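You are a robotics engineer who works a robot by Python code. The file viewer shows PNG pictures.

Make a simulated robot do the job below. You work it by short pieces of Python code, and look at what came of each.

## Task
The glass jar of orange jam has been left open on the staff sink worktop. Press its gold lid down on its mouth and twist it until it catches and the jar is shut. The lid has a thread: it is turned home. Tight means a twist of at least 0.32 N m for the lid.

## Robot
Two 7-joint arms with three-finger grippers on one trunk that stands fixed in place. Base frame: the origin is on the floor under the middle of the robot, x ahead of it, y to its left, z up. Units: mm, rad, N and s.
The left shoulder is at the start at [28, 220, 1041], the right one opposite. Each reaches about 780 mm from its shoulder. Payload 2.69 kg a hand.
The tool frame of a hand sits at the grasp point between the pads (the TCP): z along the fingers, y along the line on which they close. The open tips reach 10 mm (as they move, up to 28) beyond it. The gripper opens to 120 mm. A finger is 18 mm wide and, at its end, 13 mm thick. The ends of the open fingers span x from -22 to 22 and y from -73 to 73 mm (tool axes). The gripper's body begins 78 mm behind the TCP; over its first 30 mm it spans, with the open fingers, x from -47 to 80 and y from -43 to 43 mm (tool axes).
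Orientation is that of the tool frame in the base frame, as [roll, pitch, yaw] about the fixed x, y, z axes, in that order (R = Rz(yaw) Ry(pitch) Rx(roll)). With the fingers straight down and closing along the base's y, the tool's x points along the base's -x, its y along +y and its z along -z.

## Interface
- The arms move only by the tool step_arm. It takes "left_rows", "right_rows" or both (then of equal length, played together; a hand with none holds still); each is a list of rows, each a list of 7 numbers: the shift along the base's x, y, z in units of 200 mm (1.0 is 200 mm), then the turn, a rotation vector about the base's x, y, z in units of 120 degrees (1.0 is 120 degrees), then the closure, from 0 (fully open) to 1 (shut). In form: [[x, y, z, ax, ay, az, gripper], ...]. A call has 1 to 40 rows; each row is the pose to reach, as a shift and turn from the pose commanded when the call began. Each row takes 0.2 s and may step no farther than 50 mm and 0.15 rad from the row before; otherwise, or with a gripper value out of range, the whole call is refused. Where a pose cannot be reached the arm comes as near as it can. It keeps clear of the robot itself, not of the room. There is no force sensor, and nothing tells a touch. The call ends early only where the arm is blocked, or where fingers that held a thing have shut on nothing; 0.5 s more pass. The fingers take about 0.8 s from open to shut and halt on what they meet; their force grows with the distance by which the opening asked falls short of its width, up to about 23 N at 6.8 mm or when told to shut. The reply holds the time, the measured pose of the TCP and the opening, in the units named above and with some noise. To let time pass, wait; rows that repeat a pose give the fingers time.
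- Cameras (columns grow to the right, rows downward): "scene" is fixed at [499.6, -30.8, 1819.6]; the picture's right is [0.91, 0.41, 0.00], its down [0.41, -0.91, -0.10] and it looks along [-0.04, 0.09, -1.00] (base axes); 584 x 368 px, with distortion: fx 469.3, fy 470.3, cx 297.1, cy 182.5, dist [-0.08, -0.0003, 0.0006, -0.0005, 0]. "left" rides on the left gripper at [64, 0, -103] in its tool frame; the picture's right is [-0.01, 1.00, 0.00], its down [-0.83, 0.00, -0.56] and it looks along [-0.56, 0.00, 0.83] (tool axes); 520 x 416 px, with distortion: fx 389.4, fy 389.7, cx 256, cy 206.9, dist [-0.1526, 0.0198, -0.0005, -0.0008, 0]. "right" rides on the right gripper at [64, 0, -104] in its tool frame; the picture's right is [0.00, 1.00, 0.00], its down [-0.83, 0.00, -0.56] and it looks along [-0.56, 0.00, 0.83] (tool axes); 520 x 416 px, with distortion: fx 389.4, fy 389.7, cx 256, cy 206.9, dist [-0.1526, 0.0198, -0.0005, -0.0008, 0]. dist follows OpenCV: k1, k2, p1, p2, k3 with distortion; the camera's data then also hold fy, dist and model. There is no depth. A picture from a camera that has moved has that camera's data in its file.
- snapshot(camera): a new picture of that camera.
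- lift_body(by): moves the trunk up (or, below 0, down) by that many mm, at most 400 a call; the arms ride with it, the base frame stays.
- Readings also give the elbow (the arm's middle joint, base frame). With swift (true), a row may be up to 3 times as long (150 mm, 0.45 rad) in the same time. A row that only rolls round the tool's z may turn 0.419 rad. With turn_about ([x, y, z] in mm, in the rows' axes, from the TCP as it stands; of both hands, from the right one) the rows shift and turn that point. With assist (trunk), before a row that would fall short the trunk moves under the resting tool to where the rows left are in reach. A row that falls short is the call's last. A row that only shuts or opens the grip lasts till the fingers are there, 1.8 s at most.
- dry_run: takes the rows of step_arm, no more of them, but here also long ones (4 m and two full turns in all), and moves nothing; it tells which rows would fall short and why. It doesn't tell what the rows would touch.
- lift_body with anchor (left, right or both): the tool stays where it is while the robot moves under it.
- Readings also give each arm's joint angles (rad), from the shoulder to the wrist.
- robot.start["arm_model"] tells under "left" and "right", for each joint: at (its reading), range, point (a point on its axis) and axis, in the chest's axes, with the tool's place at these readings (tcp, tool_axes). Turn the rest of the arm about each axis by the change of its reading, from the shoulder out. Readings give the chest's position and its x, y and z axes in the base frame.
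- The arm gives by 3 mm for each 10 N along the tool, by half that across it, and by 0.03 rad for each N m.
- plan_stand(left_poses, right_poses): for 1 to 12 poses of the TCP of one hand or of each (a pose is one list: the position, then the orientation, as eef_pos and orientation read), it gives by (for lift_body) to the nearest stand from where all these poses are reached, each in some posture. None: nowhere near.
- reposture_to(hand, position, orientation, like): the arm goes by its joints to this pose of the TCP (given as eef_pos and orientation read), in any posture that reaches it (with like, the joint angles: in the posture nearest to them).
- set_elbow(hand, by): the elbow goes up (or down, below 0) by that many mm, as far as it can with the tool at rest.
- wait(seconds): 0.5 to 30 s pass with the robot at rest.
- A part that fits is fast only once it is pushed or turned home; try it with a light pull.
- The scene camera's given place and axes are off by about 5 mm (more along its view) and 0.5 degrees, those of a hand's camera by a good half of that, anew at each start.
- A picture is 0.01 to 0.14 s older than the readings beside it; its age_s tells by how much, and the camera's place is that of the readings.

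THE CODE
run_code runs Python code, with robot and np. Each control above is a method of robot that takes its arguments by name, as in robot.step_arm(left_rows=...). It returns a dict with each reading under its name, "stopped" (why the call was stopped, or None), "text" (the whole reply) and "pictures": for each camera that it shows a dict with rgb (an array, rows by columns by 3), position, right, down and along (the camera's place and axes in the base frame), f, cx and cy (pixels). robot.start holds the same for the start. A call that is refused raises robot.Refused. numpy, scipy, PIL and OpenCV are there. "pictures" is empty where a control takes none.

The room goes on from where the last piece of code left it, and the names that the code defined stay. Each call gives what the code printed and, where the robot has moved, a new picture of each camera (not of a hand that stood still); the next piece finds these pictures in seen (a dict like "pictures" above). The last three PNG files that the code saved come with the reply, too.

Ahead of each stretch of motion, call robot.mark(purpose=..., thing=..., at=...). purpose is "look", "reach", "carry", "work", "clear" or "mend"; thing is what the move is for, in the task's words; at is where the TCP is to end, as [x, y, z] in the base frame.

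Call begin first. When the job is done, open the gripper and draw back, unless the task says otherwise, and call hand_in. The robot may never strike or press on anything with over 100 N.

Request:
begin()

```text
The code runs in /workdir/runs/start0.
time_s: 0.0
left_eef_pos: [373.5, 160.6, 1124.7]
left_orientation: [-3.141, 0.002, -3.14]
left_opening: 119.8
left_joint angles: [2.913, 0.457, 1.023, 1.405, -0.686, -1.768, 0.771]
left_elbow: [174.4, 326.0, 1272.5]
right_eef_pos: [264.9, -93.8, 1192.4]
right_orientation: [-3.142, 0.0, -3.141]
right_opening: 120.0
right_joint angles: [2.901, 0.403, 1.511, 1.436, -0.613, -1.995, 1.225]
right_elbow: [169.8, -310.0, 1282.7]
trunk travel left (down, up): [-404.0, 34.0]
chest position: [8.8, -0.4, 1046.6]
chest axes: [[0.9589, 0.0, -0.2837], [0.0, 1.0, 0.0], [0.2837, 0.0, 0.9589]]
at 0 s; pictures: scene, right, left
```

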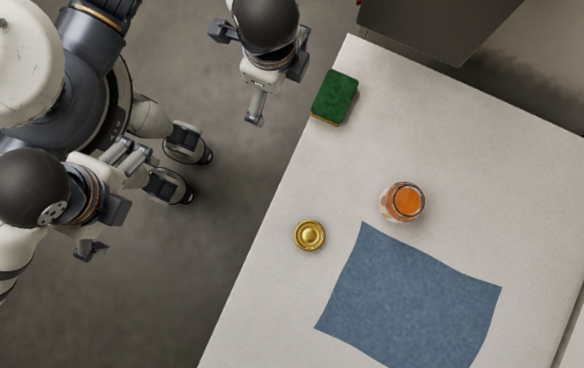

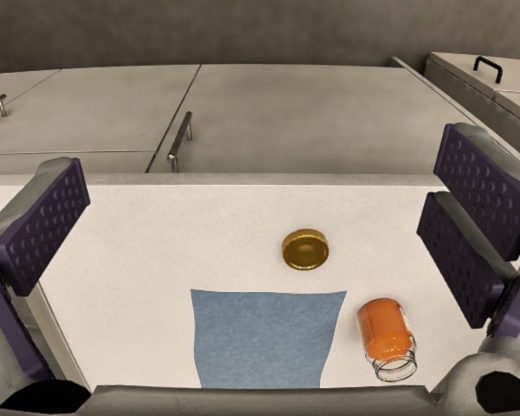

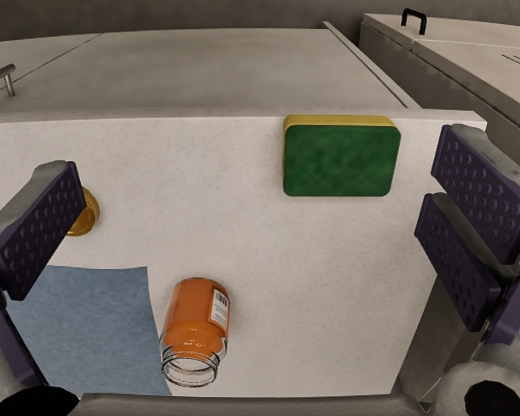

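```python
import cv2, json
from PIL import Image
S=robot.start
print(S.keys())
for k,p in S['pictures'].items():
    print(k,{a:(b if a!='rgb' else b.shape) for a,b in p.items()})
print(S['arm_model'])
def crop(p,box,s,name):
    im=Image.fromarray(p['rgb'].astype(np.uint8)).crop(box)
    im=im.resize((im.width*s,im.height*s),Image.BICUBIC); im.save(name)
P=S['pictures']
crop(P['scene'],(280,160,440,270),7,'a.png')
crop(P['right'],(270,215,430,395),6,'b.png')
crop(P['left'],(130,260,260,400),7,'c.png')
```

```text
dict_keys(['stopped', 'text', 'time_s', 'left_eef_pos', 'left_orientation', 'left_opening', 'left_joint angles', 'left_elbow', 'right_eef_pos', 'right_orientation', 'right_opening', 'right_joint angles', 'right_elbow', 'trunk travel left (down, up)', 'chest position', 'chest axes', 'pictures', 'arm_model'])
scene {'position': array([ 499.6,  -30.8, 1819.6]), 'right': array([0.9133, 0.4073, 0.    ]), 'down': array([ 0.4053, -0.909 , -0.0973]), 'along': array([-0.0396,  0.0889, -0.9953]), 'f': 469.3, 'cx': 297.1, 'cy': 182.5, 'fy': 470.3, 'dist': array([-0.08  , -0.0003,  0.0006, -0.0005,  0.    ]), 'model': 'radial', 'age_s': 0.092, 'rgb': (368, 584, 3)}
right {'position': array([ 201.8,  -93.4, 1295.6]), 'right': array([-0.006,  1.   ,  0.   ]), 'down': array([0.8314, 0.005 , 0.5556]), 'along': array([ 0.5556,  0.0033, -0.8314]), 'f': 389.4, 'cx': 256.0, 'cy': 206.9, 'fy': 389.7, 'dist': array([-0.1526,  0.0198, -0.0005, -0.0008,  0.    ]), 'model': 'radial', 'age_s': 0.087, 'rgb': (416, 520, 3)}
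left {'position': array([ 309.2,  158.1, 1227. ]), 'right': array([ 3.4e-03,  1.0e+00, -2.0e-04]), 'down': array([ 0.8305, -0.0026,  0.5571]), 'along': array([ 0.557 , -0.0021, -0.8305]), 'f': 389.4, 'cx': 256.0, 'cy': 206.9, 'fy': 389.7, 'dist': array([-0.1526,  0.0198, -0.0005, -0.0008,  0.    ]), 'model': 'radial', 'age_s': 0.075, 'rgb': (416, 520, 3)}
{'left': {'at': [2.91313, 0.45658, 1.02259, 1.40499, -0.68661, -1.76889, 0.77161], 'range': [[-1.15192, 2.96706], [-0.40143, 2.56563], [-2.56563, 2.56563], [0.03491, 2.51327], [-2.86234, 2.86234], [-2.00713, 2.00713], [-3.00197, 3.00197]], 'point': [[20.0, 154.2, 0.0], [20.0, 220.2, 0.0], [37.8, 258.7, 76.4], [96.0, 326.9, 261.6], [152.1, 284.1, 318.4], [265.1, 159.3, 389.5], [280.8, 159.3, 336.8]], 'axis': [[0.0, -1.0, 0.0], [-0.974, 0.0, 0.2265], [-0.2033, -0.4409, -0.8742], [0.7792, 0.4678, -0.4171], [-0.6183, 0.6828, -0.3893], [-0.6677, -0.7176, -0.1981], [-0.2849, 0.0004, 0.9586]], 'slides': [False, False, False, False, False, False, False], 'tcp': [327.9, 159.2, 178.2], 'tool_axes': [[-0.9586, -0.0011, -0.2849], [-0.0009, 1.0, -0.0007], [0.2849, -0.0004, -0.9586]]}, 'right': {'at': [2.90109, 0.40404, 1.51076, 1.43658, -0.61226, -1.99561, 1.2247], 'range': [[-1.15192, 2.96706], [-0.40143, 2.56563], [-2.56563, 2.56563], [0.03491, 2.51327], [-2.86234, 2.86234], [-2.00713, 2.00713], [-3.00197, 3.00197]], 'point': [[20.0, -154.2, 0.0], [20.0, -220.2, 0.0], [39.1, -254.6, 78.0], [88.1, -308.7, 270.4], [109.1, -249.5, 335.7], [141.9, -92.9, 424.0], [157.6, -92.9, 371.2]], 'axis': [[0.0, -1.0, 0.0], [0.9712, 0.0, -0.2382], [0.219, -0.3931, 0.893], [-0.9639, 0.0551, 0.2606], [0.1796, 0.8569, 0.4831], [0.9018, -0.3397, 0.2671], [0.284, 0.0, -0.9588]], 'slides': [False, False, False, False, False, False, False], 'tcp': [204.5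, -92.9, 212.6], 'tool_axes': [[-0.9588, 0.0004, -0.284], [0.0004, 1.0, 0.0001], [0.284, 0.0, -0.9588]]}}
at 0 s; pictures: a.png, b.png, c.png
```

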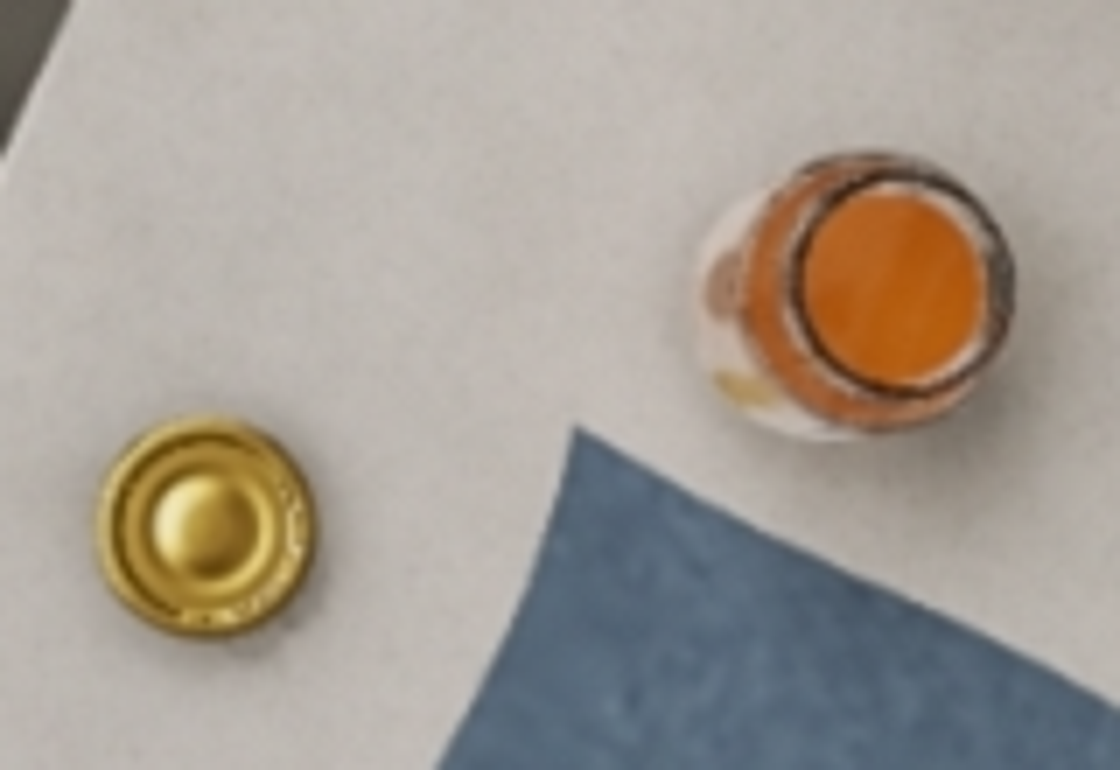

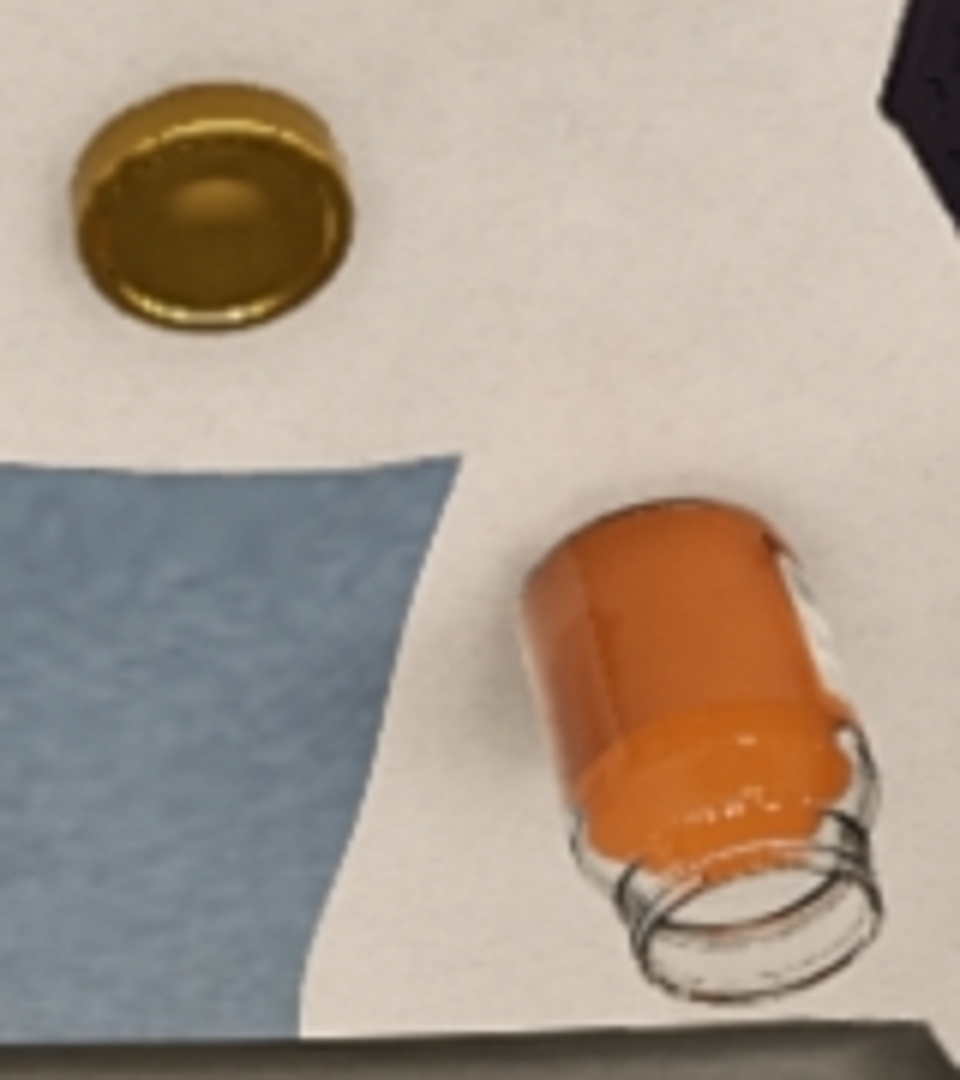

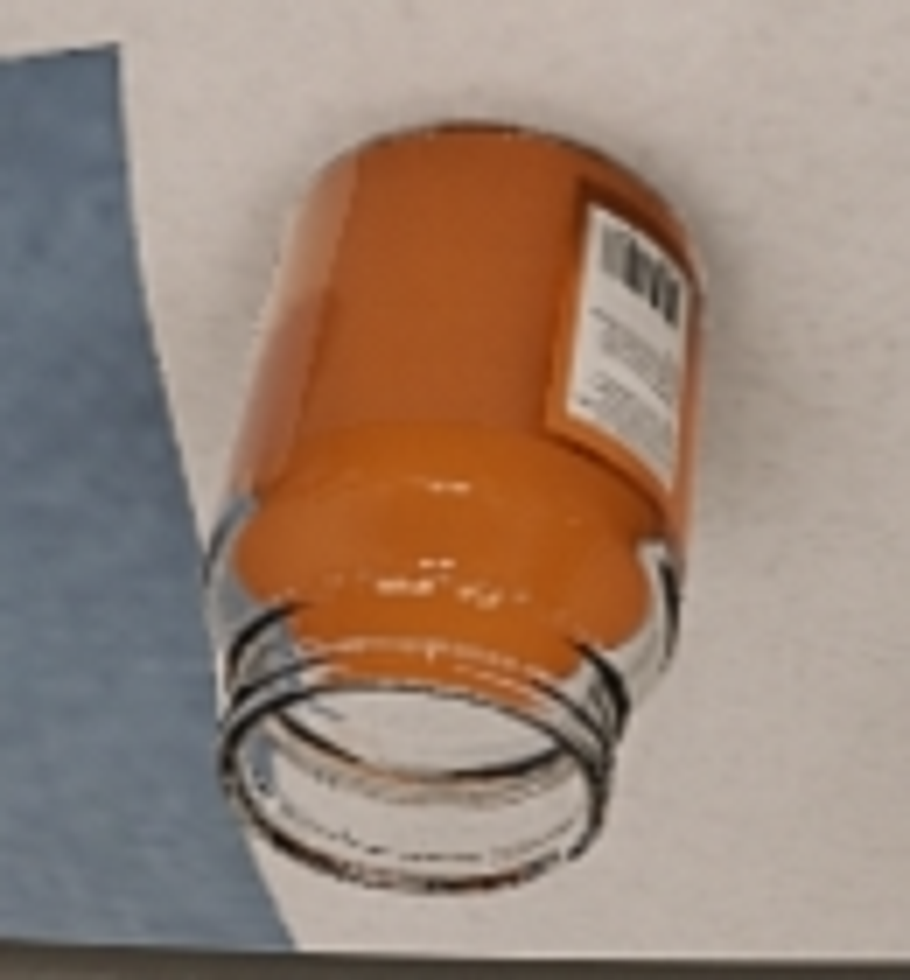

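```python
from scipy.optimize import least_squares
from scipy.spatial.transform import Rotation as Rot
def KD(p):
    return np.array([[p['f'],0,p['cx']],[0,p.get('fy',p['f']),p['cy']],[0,0,1]]),np.array(p['dist'],float)
def Rc(p): return np.array([p['right'],p['down'],p['along']],float)
def ray(p,uv):
    K,D=KD(p)
    n=cv2.undistortPointsIter(np.array([[uv]],float),K,D,None,None,(3,100,1e-9))[0,0] if hasattr(cv2,'undistortPointsIter') else cv2.undistortPoints(np.array([[uv]],float),K,D)[0,0]
    d=Rc(p).T@np.array([n[0],n[1],1]); return np.array(p['position'],float),d/np.linalg.norm(d)
def proj(p,X):
    X=np.atleast_2d(X).astype(float); c=(X-p['position'])@Rc(p).T
    K,D=KD(p)
    return cv2.projectPoints(c,np.zeros(3),np.zeros(3),K,D)[0][:,0]
def onz(p,uv,z):
    o,d=ray(p,uv); return o+d*(z-o[2])/d[2]
def tri(obs):
    A=np.zeros((3,3));b=np.zeros(3);rs=[]
    for p,uv in obs:
        o,d=ray(p,uv);M=np.eye(3)-np.outer(d,d);A+=M;b+=M@o;rs.append((o,M))
    X=np.linalg.solve(A,b); return X.round(1),[round(np.linalg.norm(M@(X-o)),1) for o,M in rs]
def uc(box,s,x,y): return (box[0]+(x+.5)/s-.5,box[1]+(y+.5)/s-.5)
A=lambda x,y:(P['scene'],uc((280,160),7,x,y))
B=lambda x,y:(P['right'],uc((270,215),6,x,y))
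C=lambda x,y:(P['left'],uc((130,260),7,x,y))
print('cloth corner',tri([A(577,424),B(462,455),C(119,43)]),tri([B(462,455),C(119,43)]))
print('cloth corner2',tri([(P['scene'],(313.5,327.5)),(P['right'],(190.5,289))]))
print('mouth',tri([A(902,283),B(762,932),C(415,787)]),tri([B(762,932),C(415,787)]))
print('lid top',tri([A(208,527),B(215,228)]))
```

```text
cloth corner (array([606.3,  35.9, 905.3]), [np.float64(2.3), np.float64(3.1), np.float64(2.8)]) (array([598. ,  36.5, 912.5]), [np.float64(0.2), np.float64(0.2)])
cloth corner2 (array([ 605.6, -187.6,  903.6]), [np.float64(3.1), np.float64(3.1)])
mouth (array([ 654.5,   93. , 1007.8]), [np.float64(2.1), np.float64(3.4), np.float64(2.9)]) (array([ 643.9,   92.1, 1013.8]), [np.float64(0.1), np.float64(0.1)])
lid top (array([525.5, -30.4, 916.3]), [np.float64(2.1), np.float64(2.1)])
at 0 s; pictures: none, as the robot has not moved
```

```python
def circ(c,r,n=360):
    t=np.linspace(0,2*np.pi,n,endpoint=False); return np.c_[c[0]+r*np.cos(t),c[1]+r*np.sin(t),np.full(n,c[2])]
def fitz(obs,z):
    X=np.array([onz(p,uv,z) for p,uv in obs])[:,:2]
    f=lambda v:np.linalg.norm(X-v[:2],axis=1)-v[2]
    r=least_squares(f,[*X.mean(0),30]); return r.x.round(1),np.abs(r.fun).max().round(1)
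mouthA=[A(790,283),A(902,170),A(1016,283),A(902,397),A(822,203),A(822,363),A(983,363),A(983,203)]
mouthB=[B(641,955),B(680,992),B(740,1002),B(820,982),B(880,915),B(850,875),B(790,868),B(700,892)]
mouthC=[C(222,770),C(280,850),C(430,892),C(560,865),C(606,800),C(540,720),C(400,685),C(280,710)]
for z in (1000,1005,1010,1015):
    print(z,fitz(mouthA,z),fitz(mouthB,z),fitz(mouthC,z))
lidA=[A(97,527),A(208,416),A(320,527),A(208,638),A(130,448),A(286,606),A(130,606),A(286,448)]
lidB=[B(78,230),B(215,333),B(353,220),B(215,125),B(115,300),B(315,295)]
lidBb=[B(215,82),B(130,108),B(300,102),B(85,155),B(335,135)]
for z in (910,915,920,925):
    print(z,fitz(lidA,z),fitz(lidB,z))
for z in (895,900,905,910):
    print('bottom',z,fitz(lidBb,z),fitz([B(525,585),B(580,530),B(680,497),B(760,520),B(790,555)],z),fitz([C(318,180),C(370,140),C(470,121),C(600,145),C(670,200),C(702,280)],z))
def overlay(p,curves,box,s,name):
    im=np.array(Image.fromarray(p['rgb'].astype(np.uint8)).crop(box).resize(((box[2]-box[0])*s,(box[3]-box[1])*s),Image.BICUBIC))
    cols=[(0,255,0),(255,0,255),(0,255,255),(255,0,0),(0,0,255)]
    for i,c in enumerate(curves):
        uv=(proj(p,c)-box[:2]+.5)*s-.5
        for u in uv: cv2.circle(im,(int(round(u[0])),int(round(u[1]))),1,cols[i%5],-1)
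    Image.fromarray(im).save(name)
```

```text
1000 (array([658.4,  94.1,  28.6]), np.float64(0.4)) (array([667.5, 101.9,  27.3]), np.float64(1.1)) (array([667.4,  87.7,  27.8]), np.float64(0.9))
1005 (array([657.4,  93.3,  28.4]), np.float64(0.4)) (array([659.6,  98.6,  26.9]), np.float64(1.1)) (array([659.5,  89.2,  27.2]), np.float64(0.8))
1010 (array([656.5,  92.6,  28.2]), np.float64(0.4)) (array([651.7,  95.3,  26.4]), np.float64(1.1)) (array([651.7,  90.8,  26.6]), np.float64(0.8))
1015 (array([655.5,  91.8,  28.1]), np.float64(0.4)) (array([643.8,  92. ,  25.9]), np.float64(1.1)) (array([643.8,  92.3,  26. ]), np.float64(0.8))
910 (array([526.1, -32.3,  30.5]), np.float64(0.3)) (array([531.5, -26.7,  29.6]), np.float64(0.7))
915 (array([526. , -32.3,  30.4]), np.float64(0.3)) (array([527.2, -27.6,  29.3]), np.float64(0.7))
920 (array([525.8, -32.3,  30.2]), np.float64(0.3)) (array([523. , -28.4,  28.9]), np.float64(0.7))
925 (array([525.7, -32.3,  30. ]), np.float64(0.3)) (array([518.7, -29.3,  28.5]), np.float64(0.7))
bottom 895 (array([532.7, -26.3,  30.5]), np.float64(0.0)) (array([669.5, 102.1,  35.9]), np.float64(0.8)) (array([666.7,  88.3,  36.2]), np.float64(0.4))
bottom 900 (array([528.6, -27.1,  30.1]), np.float64(0.0)) (array([663.6,  99.7,  35.4]), np.float64(0.7)) (array([661.3,  89.4,  35.7]), np.float64(0.4))
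bottom 905 (array([524.4, -28. ,  29.8]), np.float64(0.0)) (array([657.8,  97.3,  35. ]), np.float64(0.7)) (array([656. ,  90.4,  35.1]), np.float64(0.3))
bottom 910 (array([520.3, -28.8,  29.4]), np.float64(0.0)) (array([651.9,  94.8,  34.6]), np.float64(0.7)) (array([650.6,  91.5,  34.6]), np.float64(0.3))
at 0 s; pictures: none, as the robot has not moved
```

```python
def pose(r,h): return np.array(r[h+'_eef_pos'],float),Rot.from_euler('xyz',r[h+'_orientation']).as_matrix()
def seg(a,b,n=30): return np.linspace(a,b,n)
def boxc(z,x0=-47,x1=80,y=43):
    q=[(x0,-y,z),(x1,-y,z),(x1,y,z),(x0,y,z)]
    return np.vstack([seg(q[i],q[(i+1)%4]) for i in range(4)])
for h,box,n in (('left',(190,0,330,140),'a.png'),('right',(0,120,200,280),'b.png')):
    p,R=pose(S,h)
    overlay(P['scene'],[p+c@R.T for c in (boxc(-78),boxc(-108),seg((0,0,0),(0,0,-220),23),boxc(-150))],box,6,n)
crop(P['scene'],(0,0,584,368),2,'c.png')
for uv in [(347,34),(198,366),(583,138),(580,290)]: print(onz(P['scene'],uv,905))
for uv in [(331,68),(359,81),(340,126),(311,113)]: print('sponge',onz(P['scene'],uv,930))
```

```text
[432.50486482 369.93591465 905.        ]
[ 433.40701439 -348.02637404  905.        ]
[960.17781642 372.69812425 905.        ]
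[1063.4897614    84.53191991  905.        ]
sponge [433.23556279 281.53974368 930.        ]
sponge [493.74651971 279.91040692 930.        ]
sponge [495.32475867 182.33878885 930.        ]
sponge [433.84225368 182.88122534 930.        ]
at 0 s; pictures: a.png, b.png, c.png
```

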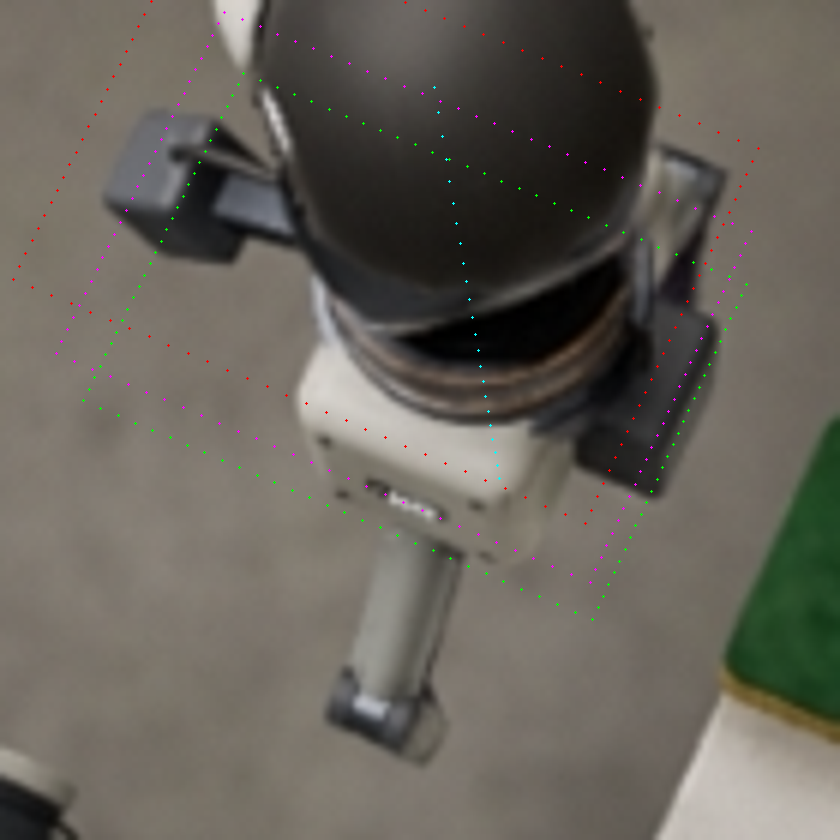

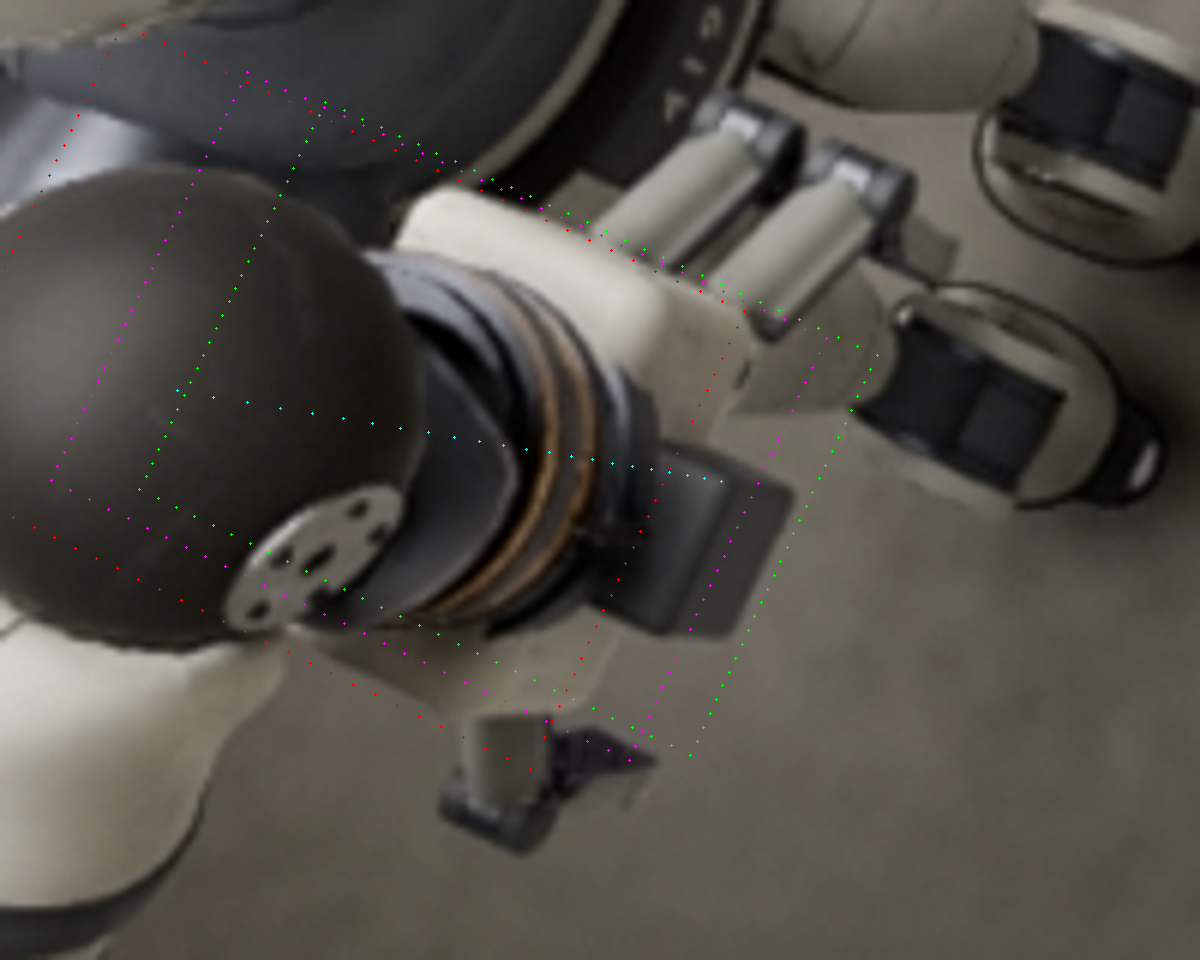

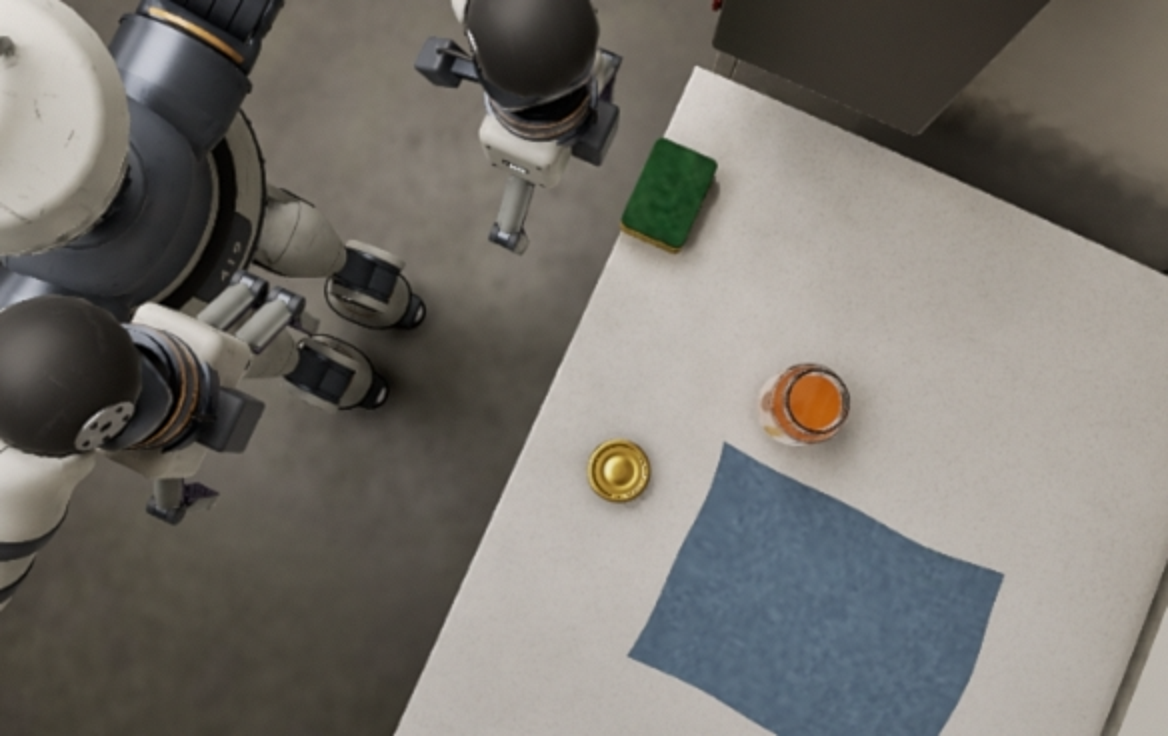

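```python
def Rdown(yaw): # yaw deg about base z from the start orientation
    return Rot.from_euler('z',yaw,degrees=True).as_matrix()@np.diag([-1.,1,-1])
def Rside(az,tilt,camup=True):
    a,t=np.radians([az,tilt]); z=np.array([np.cos(a)*np.cos(t),np.sin(a)*np.cos(t),-np.sin(t)])
    x=np.array([np.cos(a)*np.sin(t),np.sin(a)*np.sin(t),np.cos(t)])*(1 if camup else -1)
    return np.c_[x,np.cross(z,x),z]
import warnings; warnings.filterwarnings('ignore')
def P6(p,R): return [float(v) for v in (*p,*Rot.from_matrix(R).as_euler('xyz'))]
def ps(**k):
    try: return robot.plan_stand(**k)['text']
    except Exception as e: return 'ERR '+str(e)
print('R top jar',ps(right_poses=[P6((655,93,1020),Rdown(0))]))
print('L top jar',ps(left_poses=[P6((655,93,1020),Rdown(0))]))
print('R lid',ps(right_poses=[P6((526,-30,930),Rdown(0))]))
print('L lid',ps(left_poses=[P6((526,-30,930),Rdown(0))]))
for az in (0,20,40,60):
    print('R side',az,ps(right_poses=[P6((655,93,955),Rside(az,10))]))
    print('L side',-az,ps(left_poses=[P6((655,93,955),Rside(-az,10))]))
```

```text
R top jar by: None
L top jar by: None
R lid by: None
L lid by: None
R side 0 by: 0.0
L side 0 by: 0.0
R side 20 by: -100.0
L side -20 by: 0.0
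R side 40 by: -100.0
L side -40 by: -100.0
R side 60 by: -100.0
L side -60 by: -100.0
at 0 s; pictures: scene
```

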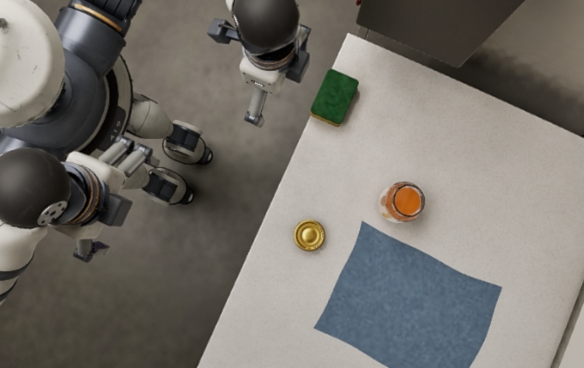

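```python
AM=S['arm_model']
def rv(a,t):
    K=np.array([[0,-a[2],a[1]],[a[2],0,-a[0]],[-a[1],a[0],0]]); return np.eye(3)+np.sin(t)*K+(1-np.cos(t))*K@K
MD={h:dict(at=np.array(m['at']),rng=np.array(m['range']),pt=np.array(m['point']),ax=np.array(m['axis'])/np.linalg.norm(m['axis'],axis=1)[:,None],tcp=np.array(m['tcp']),R=np.array(m['tool_axes']).T) for h,m in AM.items()}
def chest(r): return np.array(r['chest position'],float),np.array(r['chest axes'],float).T
def fk(h,q,ch,full=False):
    m=MD[h];R=np.eye(3);t=np.zeros(3);pts=[];axs=[]
    for i in range(7):
        pts.append(R@m['pt'][i]+t);axs.append(R@m['ax'][i])
        Ri=rv(m['ax'][i],q[i]-m['at'][i]); t=t+R@(m['pt'][i]-Ri@m['pt'][i]);R=R@Ri
    p=ch[0]+ch[1]@(R@m['tcp']+t);Rt=ch[1]@R@m['R']
    if full: return p,Rt,ch[0]+np.array(pts)@ch[1].T,np.array(axs)@ch[1].T
    return p,Rt
ch0=chest(S)
np.set_printoptions(precision=3,suppress=True,linewidth=150)
for h in ('left','right'):
    p,R,pts,axs=fk(h,S[h+'_joint angles'],ch0,True);print(p,R,pts,sep='\n')
    for q4 in (0.035,0.2,0.3,0.4,0.6,0.8,1.0):
        q=np.array(S[h+'_joint angles']);q[3]=q4;pts=fk(h,q,ch0,True)[2];print(q4,np.linalg.norm(pts[5]-pts[1]))
for h,y in (('left',200),('left',93),('right',-30),('right',-200)):
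    for z in (930,1025):
        print(h,y,z,[(x,ps(**{h+'_poses':[P6((x,y,z),Rdown(0))]})) for x in (460,480,500,520,540,560,580,600,620)])
```

```text
[ 373.815  158.575 1124.5  ]
[[-1.    -0.     0.002]
 [-0.     1.    -0.002]
 [-0.002 -0.002 -1.   ]]
[[  27.978  153.8   1040.926]
 [  27.978  219.8   1040.926]
 [  66.722  258.333 1109.117]
 [ 175.071  326.609 1270.162]
 [ 244.972  283.821 1308.738]
 [ 373.483  159.026 1344.932]
 [ 373.601  158.938 1289.944]]
0.035 560.869298696878
0.2 562.8252634004579
0.3 562.150113361938
0.4 560.0721183948098
0.6 551.7319879299398
0.8 537.8886322110104
1.0 518.6811227903197
[ 265.372  -92.92  1192.456]
[[-1.     0.001  0.001]
 [ 0.001  1.     0.   ]
 [-0.001  0.    -1.   ]]
[[  27.978 -154.6   1040.926]
 [  27.978 -220.6   1040.926]
 [  68.446 -254.916 1110.329]
 [ 170.054 -308.81  1280.963]
 [ 208.69  -249.577 1337.605]
 [ 265.125  -92.932 1412.927]
 [ 265.249  -92.929 1357.843]]
0.035 560.874084399128
0.2 562.8347884753703
0.3 562.1624831068557
0.4 560.0873030293442
0.6 551.7526826173271
0.8 537.9146250201651
1.0 518.7121373693758
left 200 930 [(460, 'by: 0.0'), (480, 'by: 0.0'), (500, 'by: 0.0'), (520, 'by: 0.0'), (540, 'by: 0.0'), (560, 'by: None'), (580, 'by: None'), (600, 'by: None'), (620, 'by: None')]
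left 200 1025 [(460, 'by: 0.0'), (480, 'by: 0.0'), (500, 'by: 0.0'), (520, 'by: 0.0'), (540, 'by: None'), (560, 'by: None'), (580, 'by: None'), (600, 'by: None'), (620, 'by: None')]
left 93 930 [(460, 'by: 0.0'), (480, 'by: 0.0'), (500, 'by: 0.0'), (520, 'by: 0.0'), (540, 'by: None'), (560, 'by: None'), (580, 'by: None'), (600, 'by: None'), (620, 'by: None')]
left 93 1025 [(460, 'by: 0.0'), (480, 'by: 0.0'), (500, 'by: 0.0'), (520, 'by: None'), (540, 'by: None'), (560, 'by: None'), (580, 'by: None'), (600, 'by: None'), (620, 'by: None')]
right -30 930 [(460, 'by: 0.0'), (480, 'by: 0.0'), (500, 'by: 0.0'), (520, 'by: None'), (540, 'by: None'), (560, 'by: None'), (580, 'by: None'), (600, 'by: None'), (620, 'by: None')]
right -30 1025 [(460, 'by: 0.0'), (480, 'by: 0.0'), (500, 'by: None'), (520, 'by: None'), (540, 'by: None'), (560, 'by: None'), (580, 'by: None'), (600, 'by: None'), (620, 'by: None')]
right -200 930 [(460, 'by: 0.0'), (480, 'by: 0.0'), (500, 'by: 0.0'), (520, 'by: 0.0'), (540, 'by: 0.0'), (560, 'by: None'), (580, 'by: None'), (600, 'by: None'), (620, 'by: None')]
right -200 1025 [(460, 'by: 0.0'), (480, 'by: 0.0'), (500, 'by: 0.0'), (520, 'by: 0.0'), (540, 'by: None'), (560, 'by: None'), (580, 'by: None'), (600, 'by: None'), (620, 'by: None')]
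at 0 s; pictures: scene
```

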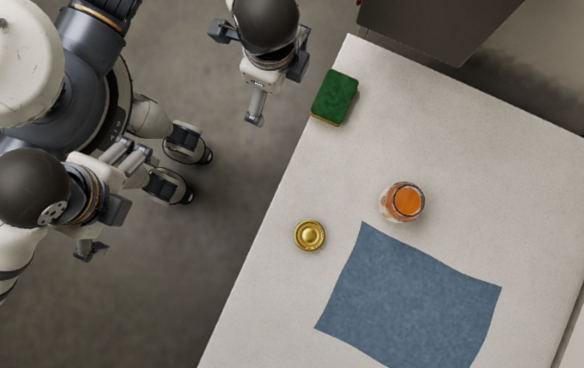

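```python
def row(p0,R0,p,R,g): return [*map(float,(np.array(p)-p0)/200),*map(float,Rot.from_matrix(R@R0.T).as_rotvec()/np.radians(120)),float(g)]
pr,Rr=pose(S,'right');pl,Rl=pose(S,'left')
for tgt in [(526,-30,928),(526,-30,960),(526,-30,990),(500,-30,1030),(500,-30,1060)]:
    r=robot.dry_run(right_rows=[row(pr,Rr,(450,-50,1050),Rdown(0),0),row(pr,Rr,tgt,Rdown(0),0)])
    print(tgt,r['text'],'\n')
```

```text
(526, -30, 928) every row is in reach 

(526, -30, 960) every row is in reach 

(526, -30, 990) every row is in reach 

(500, -30, 1030) every row is in reach 

(500, -30, 1060) every row is in reach
at 0 s; pictures: scene
```

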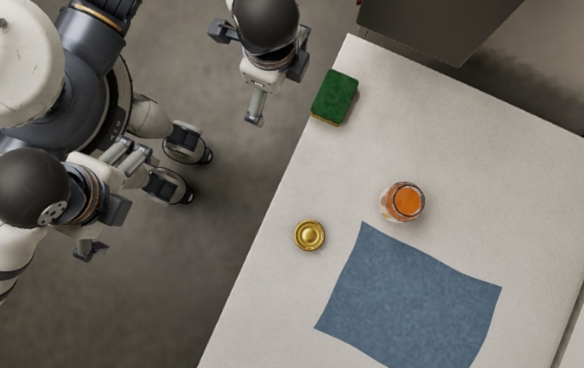

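```python
for tgt in [(535,-30,928),(545,-30,928),(560,-30,928),(526,-30,1030),(490,20,1060),(480,50,1060),(655,93,1025)]:
    r=robot.dry_run(right_rows=[row(pr,Rr,(450,-50,1050),Rdown(0),0),row(pr,Rr,tgt,Rdown(0),0)])
    print(tgt,r['text'],'\n')
print({k:v for k,v in r.items() if k!='pictures'})
def ik(h,p,R,q0,ch=None,w=0.02,it=60):
    ch=ch or ch0;q=np.array(q0,float);m=MD[h]
    def f(q):
        pp,RR=fk(h,q,ch); return np.r_[(pp-p)/100,Rot.from_matrix(RR@R.T).as_rotvec()*2,w*(q-q0)]
    lo,hi=m['rng'][:,0]+.02,m['rng'][:,1]-.02
    r=least_squares(f,np.clip(q,lo+1e-4,hi-1e-4),bounds=(lo,hi),max_nfev=it)
    return r.x,np.linalg.norm(r.fun[:3])*100,np.linalg.norm(r.fun[3:6])/2
from scipy.spatial.transform import Slerp
def interp(p0,R0,p1,R1,n):
    v=Rot.from_matrix(R1@R0.T).as_rotvec()
    return [(np.array(p0)+(np.array(p1)-p0)*s,Rot.from_rotvec(v*s).as_matrix()@R0) for s in np.linspace(0,1,n+1)[1:]]
for camup,tilt in ((True,8),(False,25)):
  for az in (-10,-25,-40):
    R=Rside(az,tilt,camup);J=np.array([655,93,955.]);pre=J-R[:,2]*90
    q=np.array(S['left_joint angles']);worst=0
    path=interp(pl,Rl,pre,R,20)+interp(pre,R,J,R,4)
    for p,RR in path:
        q,e,er=ik('left',p,RR,q);worst=max(worst,e)
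    print(camup,tilt,az,q,worst,fk('left',q,ch0,True)[2][[3,5]].round())
    print(robot.dry_run(left_rows=[row(pl,Rl,p,RR,0) for p,RR in path])['text'])
```

```text
(535, -30, 928) every row is in reach 

(545, -30, 928) every row is in reach 

(560, -30, 928) right hand would fall short: row 2 (row 2: the arm is stretched; short by 22.0 mm and 0.0 rad; no clear posture reaches the last pose from here; it does with the tool turned by [0.0, -0.262, 0.0] rad about the base axes; with assist the robot looks for a place from which the rows are in reach) 

(526, -30, 1030) right hand would fall short: row 2 (row 2: the arm is stretched; short by 13.0 mm and 0.0 rad; no clear posture reaches the last pose from here; it does with the tool turned by [0.192, -0.192, 0.0] rad about the base axes; with assist the robot looks for a place from which the rows are in reach) 

(490, 20, 1060) right hand would fall short: row 2 (row 2: joint 6 at its end (1 is at the shoulder); short by 12.0 mm and 0.0 rad; no clear posture reaches the last pose from here; it does with the tool turned by [0.192, -0.192, 0.0] rad about the base axes; with assist the robot looks for a place from which the rows are in reach) 

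(480, 50, 1060) right hand would fall short: row 2 (row 2: the arm would meet the robot's body; short by 24.0 mm and 0.0 rad; no clear posture reaches the last pose from here; it does with the tool turned by [0.367, -0.367, 0.0] rad about the base axes; with assist the robot looks for a place from which the rows are in reach) 

(655, 93, 1025) right hand would fall short: row 2 (row 2: the arm is stretched; short by 188.0 mm and 0.0 rad; no clear posture reaches the last pose from here; with assist the robot looks for a place from which the rows are in reach) 

{'stopped': None, 'text': 'right hand would fall short: row 2 (row 2: the arm is stretched; short by 188.0 mm and 0.0 rad; no clear posture reaches the last pose from here; with assist the robot looks for a place from which the rows are in reach)', 'right hand would fall short': 'row 2 (row 2: the arm is stretched; short by 188.0 mm and 0.0 rad; no clear posture reaches the last pose from here; with assist the robot looks for a place from which the rows are in reach)'}
True 8 -10 [2.252 0.37  0.795 1.633 0.041 0.878 2.252] 0.005249921363652885 [[ 293.  306. 1129.]
 [ 440.  131.  986.]]
every row is in reach
True 8 -25 [ 2.036  0.619  1.118  1.583 -0.213  0.499  2.049] 0.004056134155631874 [[ 278.  368. 1073.]
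 [ 457.  185.  986.]]
every row is in reach
True 8 -40 [1.796 0.701 1.479 1.411 0.1   0.016 1.446] 0.007856272143248296 [[ 268.  386. 1023.]
 [ 488.  233.  986.]]
every row is in reach
False 25 -10 [ 2.339  0.371  0.864  1.55  -2.495 -0.648  1.759] 0.005141105714103094 [[ 284.  305. 1154.]
 [ 458.  128. 1048.]]
every row is in reach
False 25 -25 [ 2.226  0.54   1.023  1.504 -2.386 -0.378  1.312] 0.006081176173628406 [[ 278.  349. 1121.]
 [ 474.  177. 1048.]]
every row is in reach
False 25 -40 [ 2.083  0.614  1.216  1.342 -1.258 -0.265 -0.088] 0.009991747463615176 [[ 277.  366. 1088.]
 [ 502.  221. 1048.]]
every row is in reach
at 0 s; pictures: scene
```

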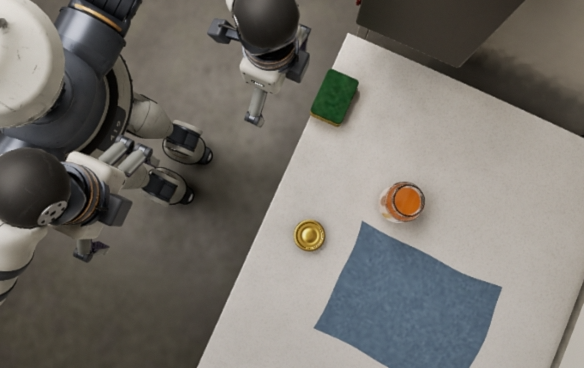

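```python
crop(P['right'],(0,100,130,320),4,'a.png');crop(P['right'],(390,100,520,340),4,'b.png')
print('sponge',tri([(P['scene'],(359,81)),(P['left'],(391,195))]),tri([(P['scene'],(339,123)),(P['left'],(284,194))]))
q=np.array(S['right_joint angles'])
for s in np.linspace(0,1,15)[1:]:
    q,e,er=ik('right',pr+(np.array([520,-32,990])-pr)*s,Rdown(0),q)
print(q,e)
for p in [(526,-30,930),(490,-60,1060),(490,-60,1025)]:
    q,e,er=ik('right',np.array(p),Rdown(0),q);print(p,q,e,fk('right',q,ch0,True)[2][3])
for yaw in (120,150,180,200,220):
    rows=[row(pr,Rr,pr+(np.array([520,-32,990])-pr)*s,Rdown(yaw*s),0) for s in np.linspace(0,1,9)[1:]]
    rows+=[row(pr,Rr,p,Rdown(yaw),0) for p in [(526,-30,930),(515,-40,990),(490,-60,1060),(490,-60,1025)]]
    rows+=[row(pr,Rr,(490,-60,1025),Rdown(yaw-a),0) for a in range(20,361,20)]
    print(yaw,robot.dry_run(right_rows=rows)['text'][:400])
```

```text
sponge (array([493.7, 279.4, 933.1]), [np.float64(0.5), np.float64(0.5)]) (array([490.9, 183.6, 936.9]), [np.float64(1.7), np.float64(1.7)])
[ 2.281 -0.09   1.249  0.567 -1.048 -1.742  0.634] 0.023768245995119848
(526, -30, 930) [ 2.199 -0.037  1.22   0.715 -1.079 -1.603  0.699] 0.012605272606722957 [ 304.621 -183.39  1128.492]
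(490, -60, 1060) [ 2.434  0.029  1.291  0.712 -1.001 -1.844  0.681] 0.0037497076355678042 [ 277.127 -201.73  1193.085]
(490, -60, 1025) [ 2.4    0.099  1.279  0.887 -1.012 -1.743  0.756] 0.011217181503793656 [ 282.801 -222.45  1184.611]
120 every row is in reach
150 right hand would fall short: row 28 (row 28: joint 2, 7 at its end (1 is at the shoulder); short by 1.0 mm and 0.087 rad; another posture of the arm reaches the last pose; with assist the robot looks for a place from which the rows are in reach)
180 every row is in reach
200 right hand would fall short: row 8, 9, 10 (row 8: the arm would meet the robot's body; short by 1.0 mm and 0.087 rad; another posture of the arm reaches the last pose; with assist the robot looks for a place from which the rows are in reach)
220 right hand would fall short: row 7, 8 (row 7: joint 2, 7 at its end (1 is at the shoulder); short by 2.0 mm and 0.122 rad; another posture of the arm reaches the last pose; with assist the robot looks for a place from which the rows are in reach)
at 0 s; pictures: scene, a.png, b.png
```

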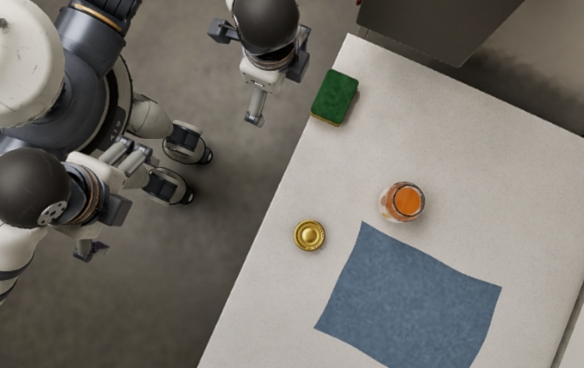

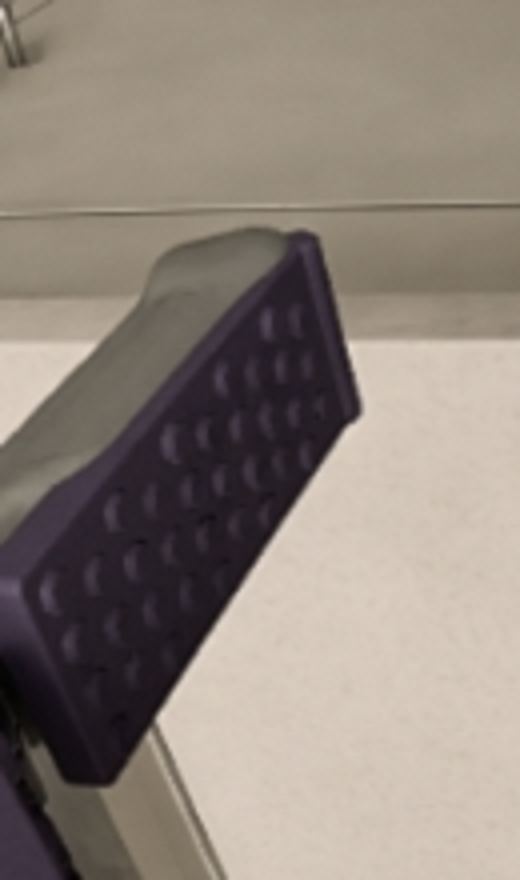

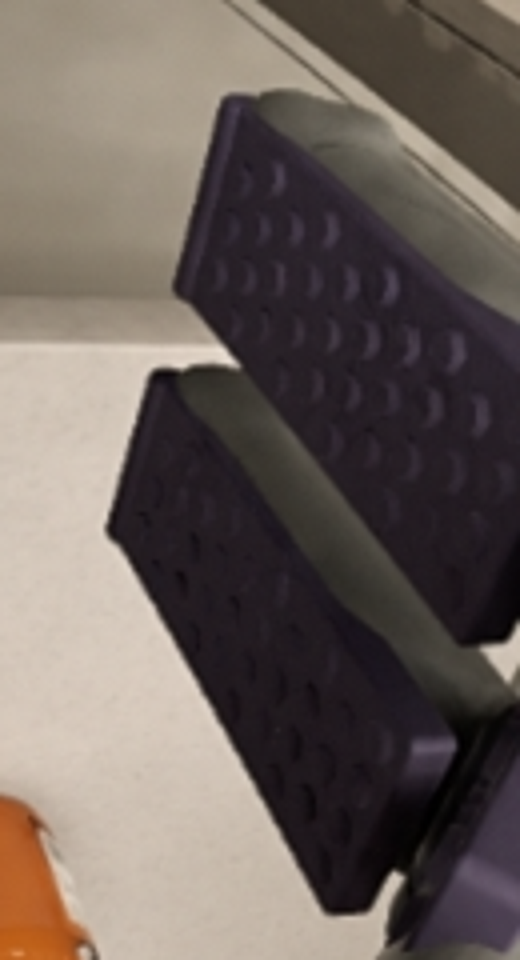

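```python
def totool(pic,r,h):
    p,R=pose(r,h);q=dict(pic);q['position']=R.T@(pic['position']-p)
    for k in ('right','down','along'): q[k]=R.T@pic[k]
    return q
CT={h:totool(P[h],S,h) for h in ('left','right')}
for h in CT: print(h,CT[h]['position'],Rc(CT[h]))
def ony(p,uv,y):
    o,d=ray(p,uv); return o+d*(y-o[1])/d[1]
for xy in [(316,235),(361,412),(22,585),(112,785)]: print(ony(CT['right'],uc((0,100),4,*xy),-60))
for xy in [(223,97),(174,292),(152,372),(107,533),(412,742),(325,912)]: print(ony(CT['right'],uc((390,100),4,*xy),60))
J=np.array([655,92,950.]);RL=Rside(-40,12)
ah=np.array([RL[0,2],RL[1,2],0]);ah/=np.linalg.norm(ah)
preL=J-ah*85+[0,0,42]
def ease(n,k=0.2):
    t=(np.arange(n)+.5)/n;v=np.minimum(1,np.minimum(t,1-t)/k+.15);return np.cumsum(v)/v.sum()
def bez(pts,s):
    pts=[np.array(p,float) for p in pts]
    while len(pts)>1: pts=[a+(b-a)*s for a,b in zip(pts[:-1],pts[1:])]
    return pts[0]
def slerp(R0,R1,s): return Rot.from_rotvec(Rot.from_matrix(R1@R0.T).as_rotvec()*s).as_matrix()@R0
print(np.degrees(Rot.from_matrix(RL@Rl.T).magnitude()),preL)
N=26;ss=ease(N,.15)
pathL=[(bez([pl,(480,190,1110),preL-ah*40+[0,0,50],preL],s),slerp(Rl,RL,s),0) for s in ss]
preR=np.array([522,-31,985.])
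pathR=[(bez([pr,(380,-150,1130),(505,-70,1030),preR],s),Rdown(179*s),0.33*min(1,s*1.5)) for s in ss]
qL=np.array(S['left_joint angles']);qR=np.array(S['right_joint angles'])
for (a,Ra,_),(b,Rb,_) in list(zip(pathL,pathR))[1::2]:
    qL,e,_=ik('left',a,Ra,qL);qR,e2,_=ik('right',b,Rb,qR)
    print(a.round(),Ra[:,2].round(2),qL.round(2),round(e,1),'|',b.round(),qR.round(2),round(e2,1))
rowsL=[row(pl,Rl,*x) for x in pathL];rowsR=[row(pr,Rr,*x) for x in pathR]
print(robot.dry_run(left_rows=rowsL,right_rows=rowsR)['text'])
W=np.array([490,-50,950.])
more=[row(pl,Rl,p,RL,0) for p in (J,J+[-20,-10,25],W+[0,0,25],W)]
print(robot.dry_run(left_rows=rowsL+more)['text'])
```

```text
left [  64.099   -2.458 -102.427] [[-0.005  1.    -0.   ]
 [-0.832 -0.004 -0.555]
 [-0.555 -0.002  0.832]]
right [  63.1      0.479 -103.2  ] [[ 0.005  1.     0.   ]
 [-0.831  0.005 -0.556]
 [-0.556  0.003  0.831]]
[  5.004 -60.     13.084]
[-12.984 -60.     12.926]
[  6.097 -60.    -35.444]
[-10.934 -60.    -35.633]
[20.366 60.     7.975]
[ 3.11  60.     7.653]
[-4.74  60.     7.645]
[-22.003  60.      7.416]
[ -3.195  60.    -38.7  ]
[-19.625  60.    -38.626]
149.10680084220496 [589.886 146.637 992.   ]
[ 385.  164. 1123.] [-0.02 -0.06 -1.  ] [ 2.89  0.47  1.01  1.35 -0.67 -1.76  0.79] 0.0 | [ 277.  -99. 1186.] [ 2.88  0.42  1.49  1.44 -0.64 -1.99  1.09] 0.0
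[ 408.  169. 1118.] [-0.04 -0.18 -0.98] [ 2.82  0.49  0.98  1.25 -0.61 -1.74  0.86] 0.0 | [ 304. -108. 1170.] [ 2.8   0.44  1.52  1.43 -0.73 -1.99  0.81] 0.0
[ 433.  173. 1110.] [-0.05 -0.33 -0.94] [ 2.75  0.52  0.97  1.15 -0.54 -1.69  0.94] 0.0 | [ 334. -113. 1152.] [ 2.7   0.44  1.55  1.41 -0.83 -1.99  0.51] 0.0
[ 457.  175. 1101.] [-0.03 -0.46 -0.89] [ 2.68  0.56  0.96  1.09 -0.47 -1.62  1.03] 0.0 | [ 363. -113. 1132.] [ 2.61  0.42  1.57  1.37 -0.92 -1.98  0.19] 0.0
[ 480.  176. 1090.] [ 0.02 -0.58 -0.82] [ 2.63  0.6   0.95  1.08 -0.41 -1.52  1.13] 0.0 | [ 391. -109. 1112.] [ 2.53  0.39  1.58  1.31 -1.01 -1.97 -0.12] 0.0
[ 500.  175. 1078.] [ 0.09 -0.68 -0.73] [ 2.58  0.66  0.94  1.11 -0.34 -1.38  1.23] 0.0 | [ 418. -102. 1092.] [ 2.46  0.35  1.59  1.24 -1.09 -1.95 -0.44] 0.0
[ 519.  173. 1065.] [ 0.17 -0.75 -0.64] [ 2.54  0.72  0.93  1.18 -0.28 -1.21  1.34] 0.0 | [ 442.  -93. 1072.] [ 2.39  0.29  1.59  1.15 -1.16 -1.93 -0.76] 0.0
[ 537.  170. 1051.] [ 0.27 -0.79 -0.55] [ 2.51  0.79  0.92  1.28 -0.22 -1.01  1.43] 0.0 | [ 465.  -82. 1053.] [ 2.34  0.23  1.59  1.05 -1.22 -1.91 -1.08] 0.0
[ 552.  166. 1037.] [ 0.39 -0.8  -0.45] [ 2.48  0.84  0.91  1.39 -0.16 -0.79  1.51] 0.0 | [ 484.  -70. 1035.] [ 2.29  0.16  1.58  0.93 -1.26 -1.89 -1.41] 0.0
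[ 566.  161. 1023.] [ 0.5  -0.79 -0.36] [ 2.43  0.89  0.91  1.51 -0.09 -0.55  1.58] 0.0 | [ 500.  -58. 1018.] [ 2.25  0.08  1.58  0.81 -1.31 -1.86 -1.73] 0.0
[ 578.  155. 1009.] [ 0.61 -0.74 -0.29] [ 2.37  0.92  0.95  1.62 -0.01 -0.3   1.62] 0.0 | [ 512.  -45. 1002.] [ 2.22  0.01  1.57  0.69 -1.34 -1.85 -2.05] 0.0
[586. 149. 997.] [ 0.71 -0.67 -0.23] [ 2.26  0.95  1.05  1.72  0.05 -0.07  1.66] 0.0 | [520. -35. 990.] [ 2.19 -0.06  1.57  0.59 -1.36 -1.83 -2.34] 0.0
[590. 147. 992.] [ 0.75 -0.63 -0.21] [2.19 0.95 1.11 1.75 0.06 0.04 1.68] 0.0 | [522. -31. 985.] [ 2.18 -0.08  1.56  0.56 -1.37 -1.83 -2.46] 0.0
every row is in reach
every row is in reach
at 0 s; pictures: scene
```

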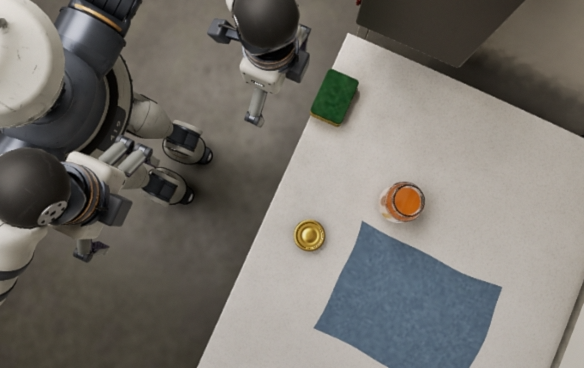

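```python
CMD={h:[ch0[0]+ch0[1]@MD[h]['tcp'],Rdown(0),0.] for h in ('left','right')}
LOG=[]
def show(r,hs=('left','right')):
    print('t',r['time_s'],'stopped',r['stopped'],'chest',r['chest position'])
    for h in hs:
        p,R=pose(r,h)
        print(h,p,'cmd',CMD[h][0].round(1),'roterr',Rot.from_matrix(R@CMD[h][1].T).as_rotvec().round(4),'open',r[h+'_opening'],'q',r[h+'_joint angles'],'elbow',r[h+'_elbow'])
def go(left=None,right=None,dry=False,**kw):
    a={}
    for h,path in (('left',left),('right',right)):
        if path: a[h+'_rows']=[row(CMD[h][0],CMD[h][1],*x) for x in path]
    if dry: return robot.dry_run(**a)['text']
    r=robot.step_arm(**a,**kw)
    for h,path in (('left',left),('right',right)):
        if path: CMD[h]=[np.array(path[-1][0],float),path[-1][1],path[-1][2]]
    LOG.append(r);show(r)
    if r['stopped'] or 'short' in r['text']: print(r['text'])
    return r
robot.mark(purpose='reach',thing='gold lid (right hand) and glass jar (left hand)',at=[float(v) for v in preR])
r1=go(pathL,pathR)
print(r1['text'],r1['pictures'].keys())
```

```text
t 3.7 stopped stopped in row 12 (left hand): the arm was blocked; the commanded pose is now the measured one chest [7.4, -0.8, 1048.2]
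left [ 476.2  156.6 1091.7] cmd [589.9 146.6 992. ] roterr [ 0.994 -0.361 -1.224] open 119.8 q [2.642, 0.585, 0.929, 1.129, -0.374, -1.459, 1.168] elbow [217.2, 361.8, 1210.9]
right [ 396.  -107.9 1108.4] cmd [522. -31. 985.] roterr [-0.002  0.007 -1.915] open 92.9 q [2.583, 0.38, 1.452, 1.293, -0.942, -1.897, -0.23] elbow [237.7, -299.8, 1229.3]
time_s: 3.7
left_eef_pos: [476.2, 156.6, 1091.7]
left_orientation: [-2.647, -0.404, -2.471]
left_opening: 119.8
left_joint angles: [2.642, 0.585, 0.929, 1.129, -0.374, -1.459, 1.168]
left_elbow: [217.2, 361.8, 1210.9]
right_eef_pos: [396.0, -107.9, 1108.4]
right_orientation: [3.136, 0.002, -1.932]
right_opening: 92.9
right_joint angles: [2.583, 0.38, 1.452, 1.293, -0.942, -1.897, -0.23]
right_elbow: [237.7, -299.8, 1229.3]
left joints allow a turn about the tool's z of: [4.538, -2.443]
right joints allow a turn about the tool's z of: [3.491, -2.793]
trunk travel left (down, up): [-405.0, 33.0]
chest position: [7.4, -0.8, 1048.2]
chest axes: [[0.9606, 0.0, -0.278], [0.0, 1.0, 0.0001], [0.278, -0.0001, 0.9606]]
stopped in row 12 (left hand): the arm was blocked; the commanded pose is now the measured one
time_s: 3.7
left_eef_pos: [476.2, 156.6, 1091.7]
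left_orientation: [-2.647, -0.404, -2.471]
left_opening: 119.8
left_joint angles: [2.642, 0.585, 0.929, 1.129, -0.374, -1.459, 1.168]
left_elbow: [217.2, 361.8, 1210.9]
right_eef_pos: [396.0, -107.9, 1108.4]
right_orientation: [3.136, 0.002, -1.932]
right_opening: 92.9
right_joint angles: [2.583, 0.38, 1.452, 1.293, -0.942, -1.897, -0.23]
right_elbow: [237.7, -299.8, 1229.3]
left joints allow a turn about the tool's z of: [4.538, -2.443]
right joints allow a turn about the tool's z of: [3.491, -2.793]
trunk travel left (down, up): [-405.0, 33.0]
chest position: [7.4, -0.8, 1048.2]
chest axes: [[0.9606, 0.0, -0.278], [0.0, 1.0, 0.0001], [0.278, -0.0001, 0.9606]]
stopped in row 12 (left hand): the arm was blocked; the commanded pose is now the measured one dict_keys([])
at 4 s; pictures: scene, right, left
```

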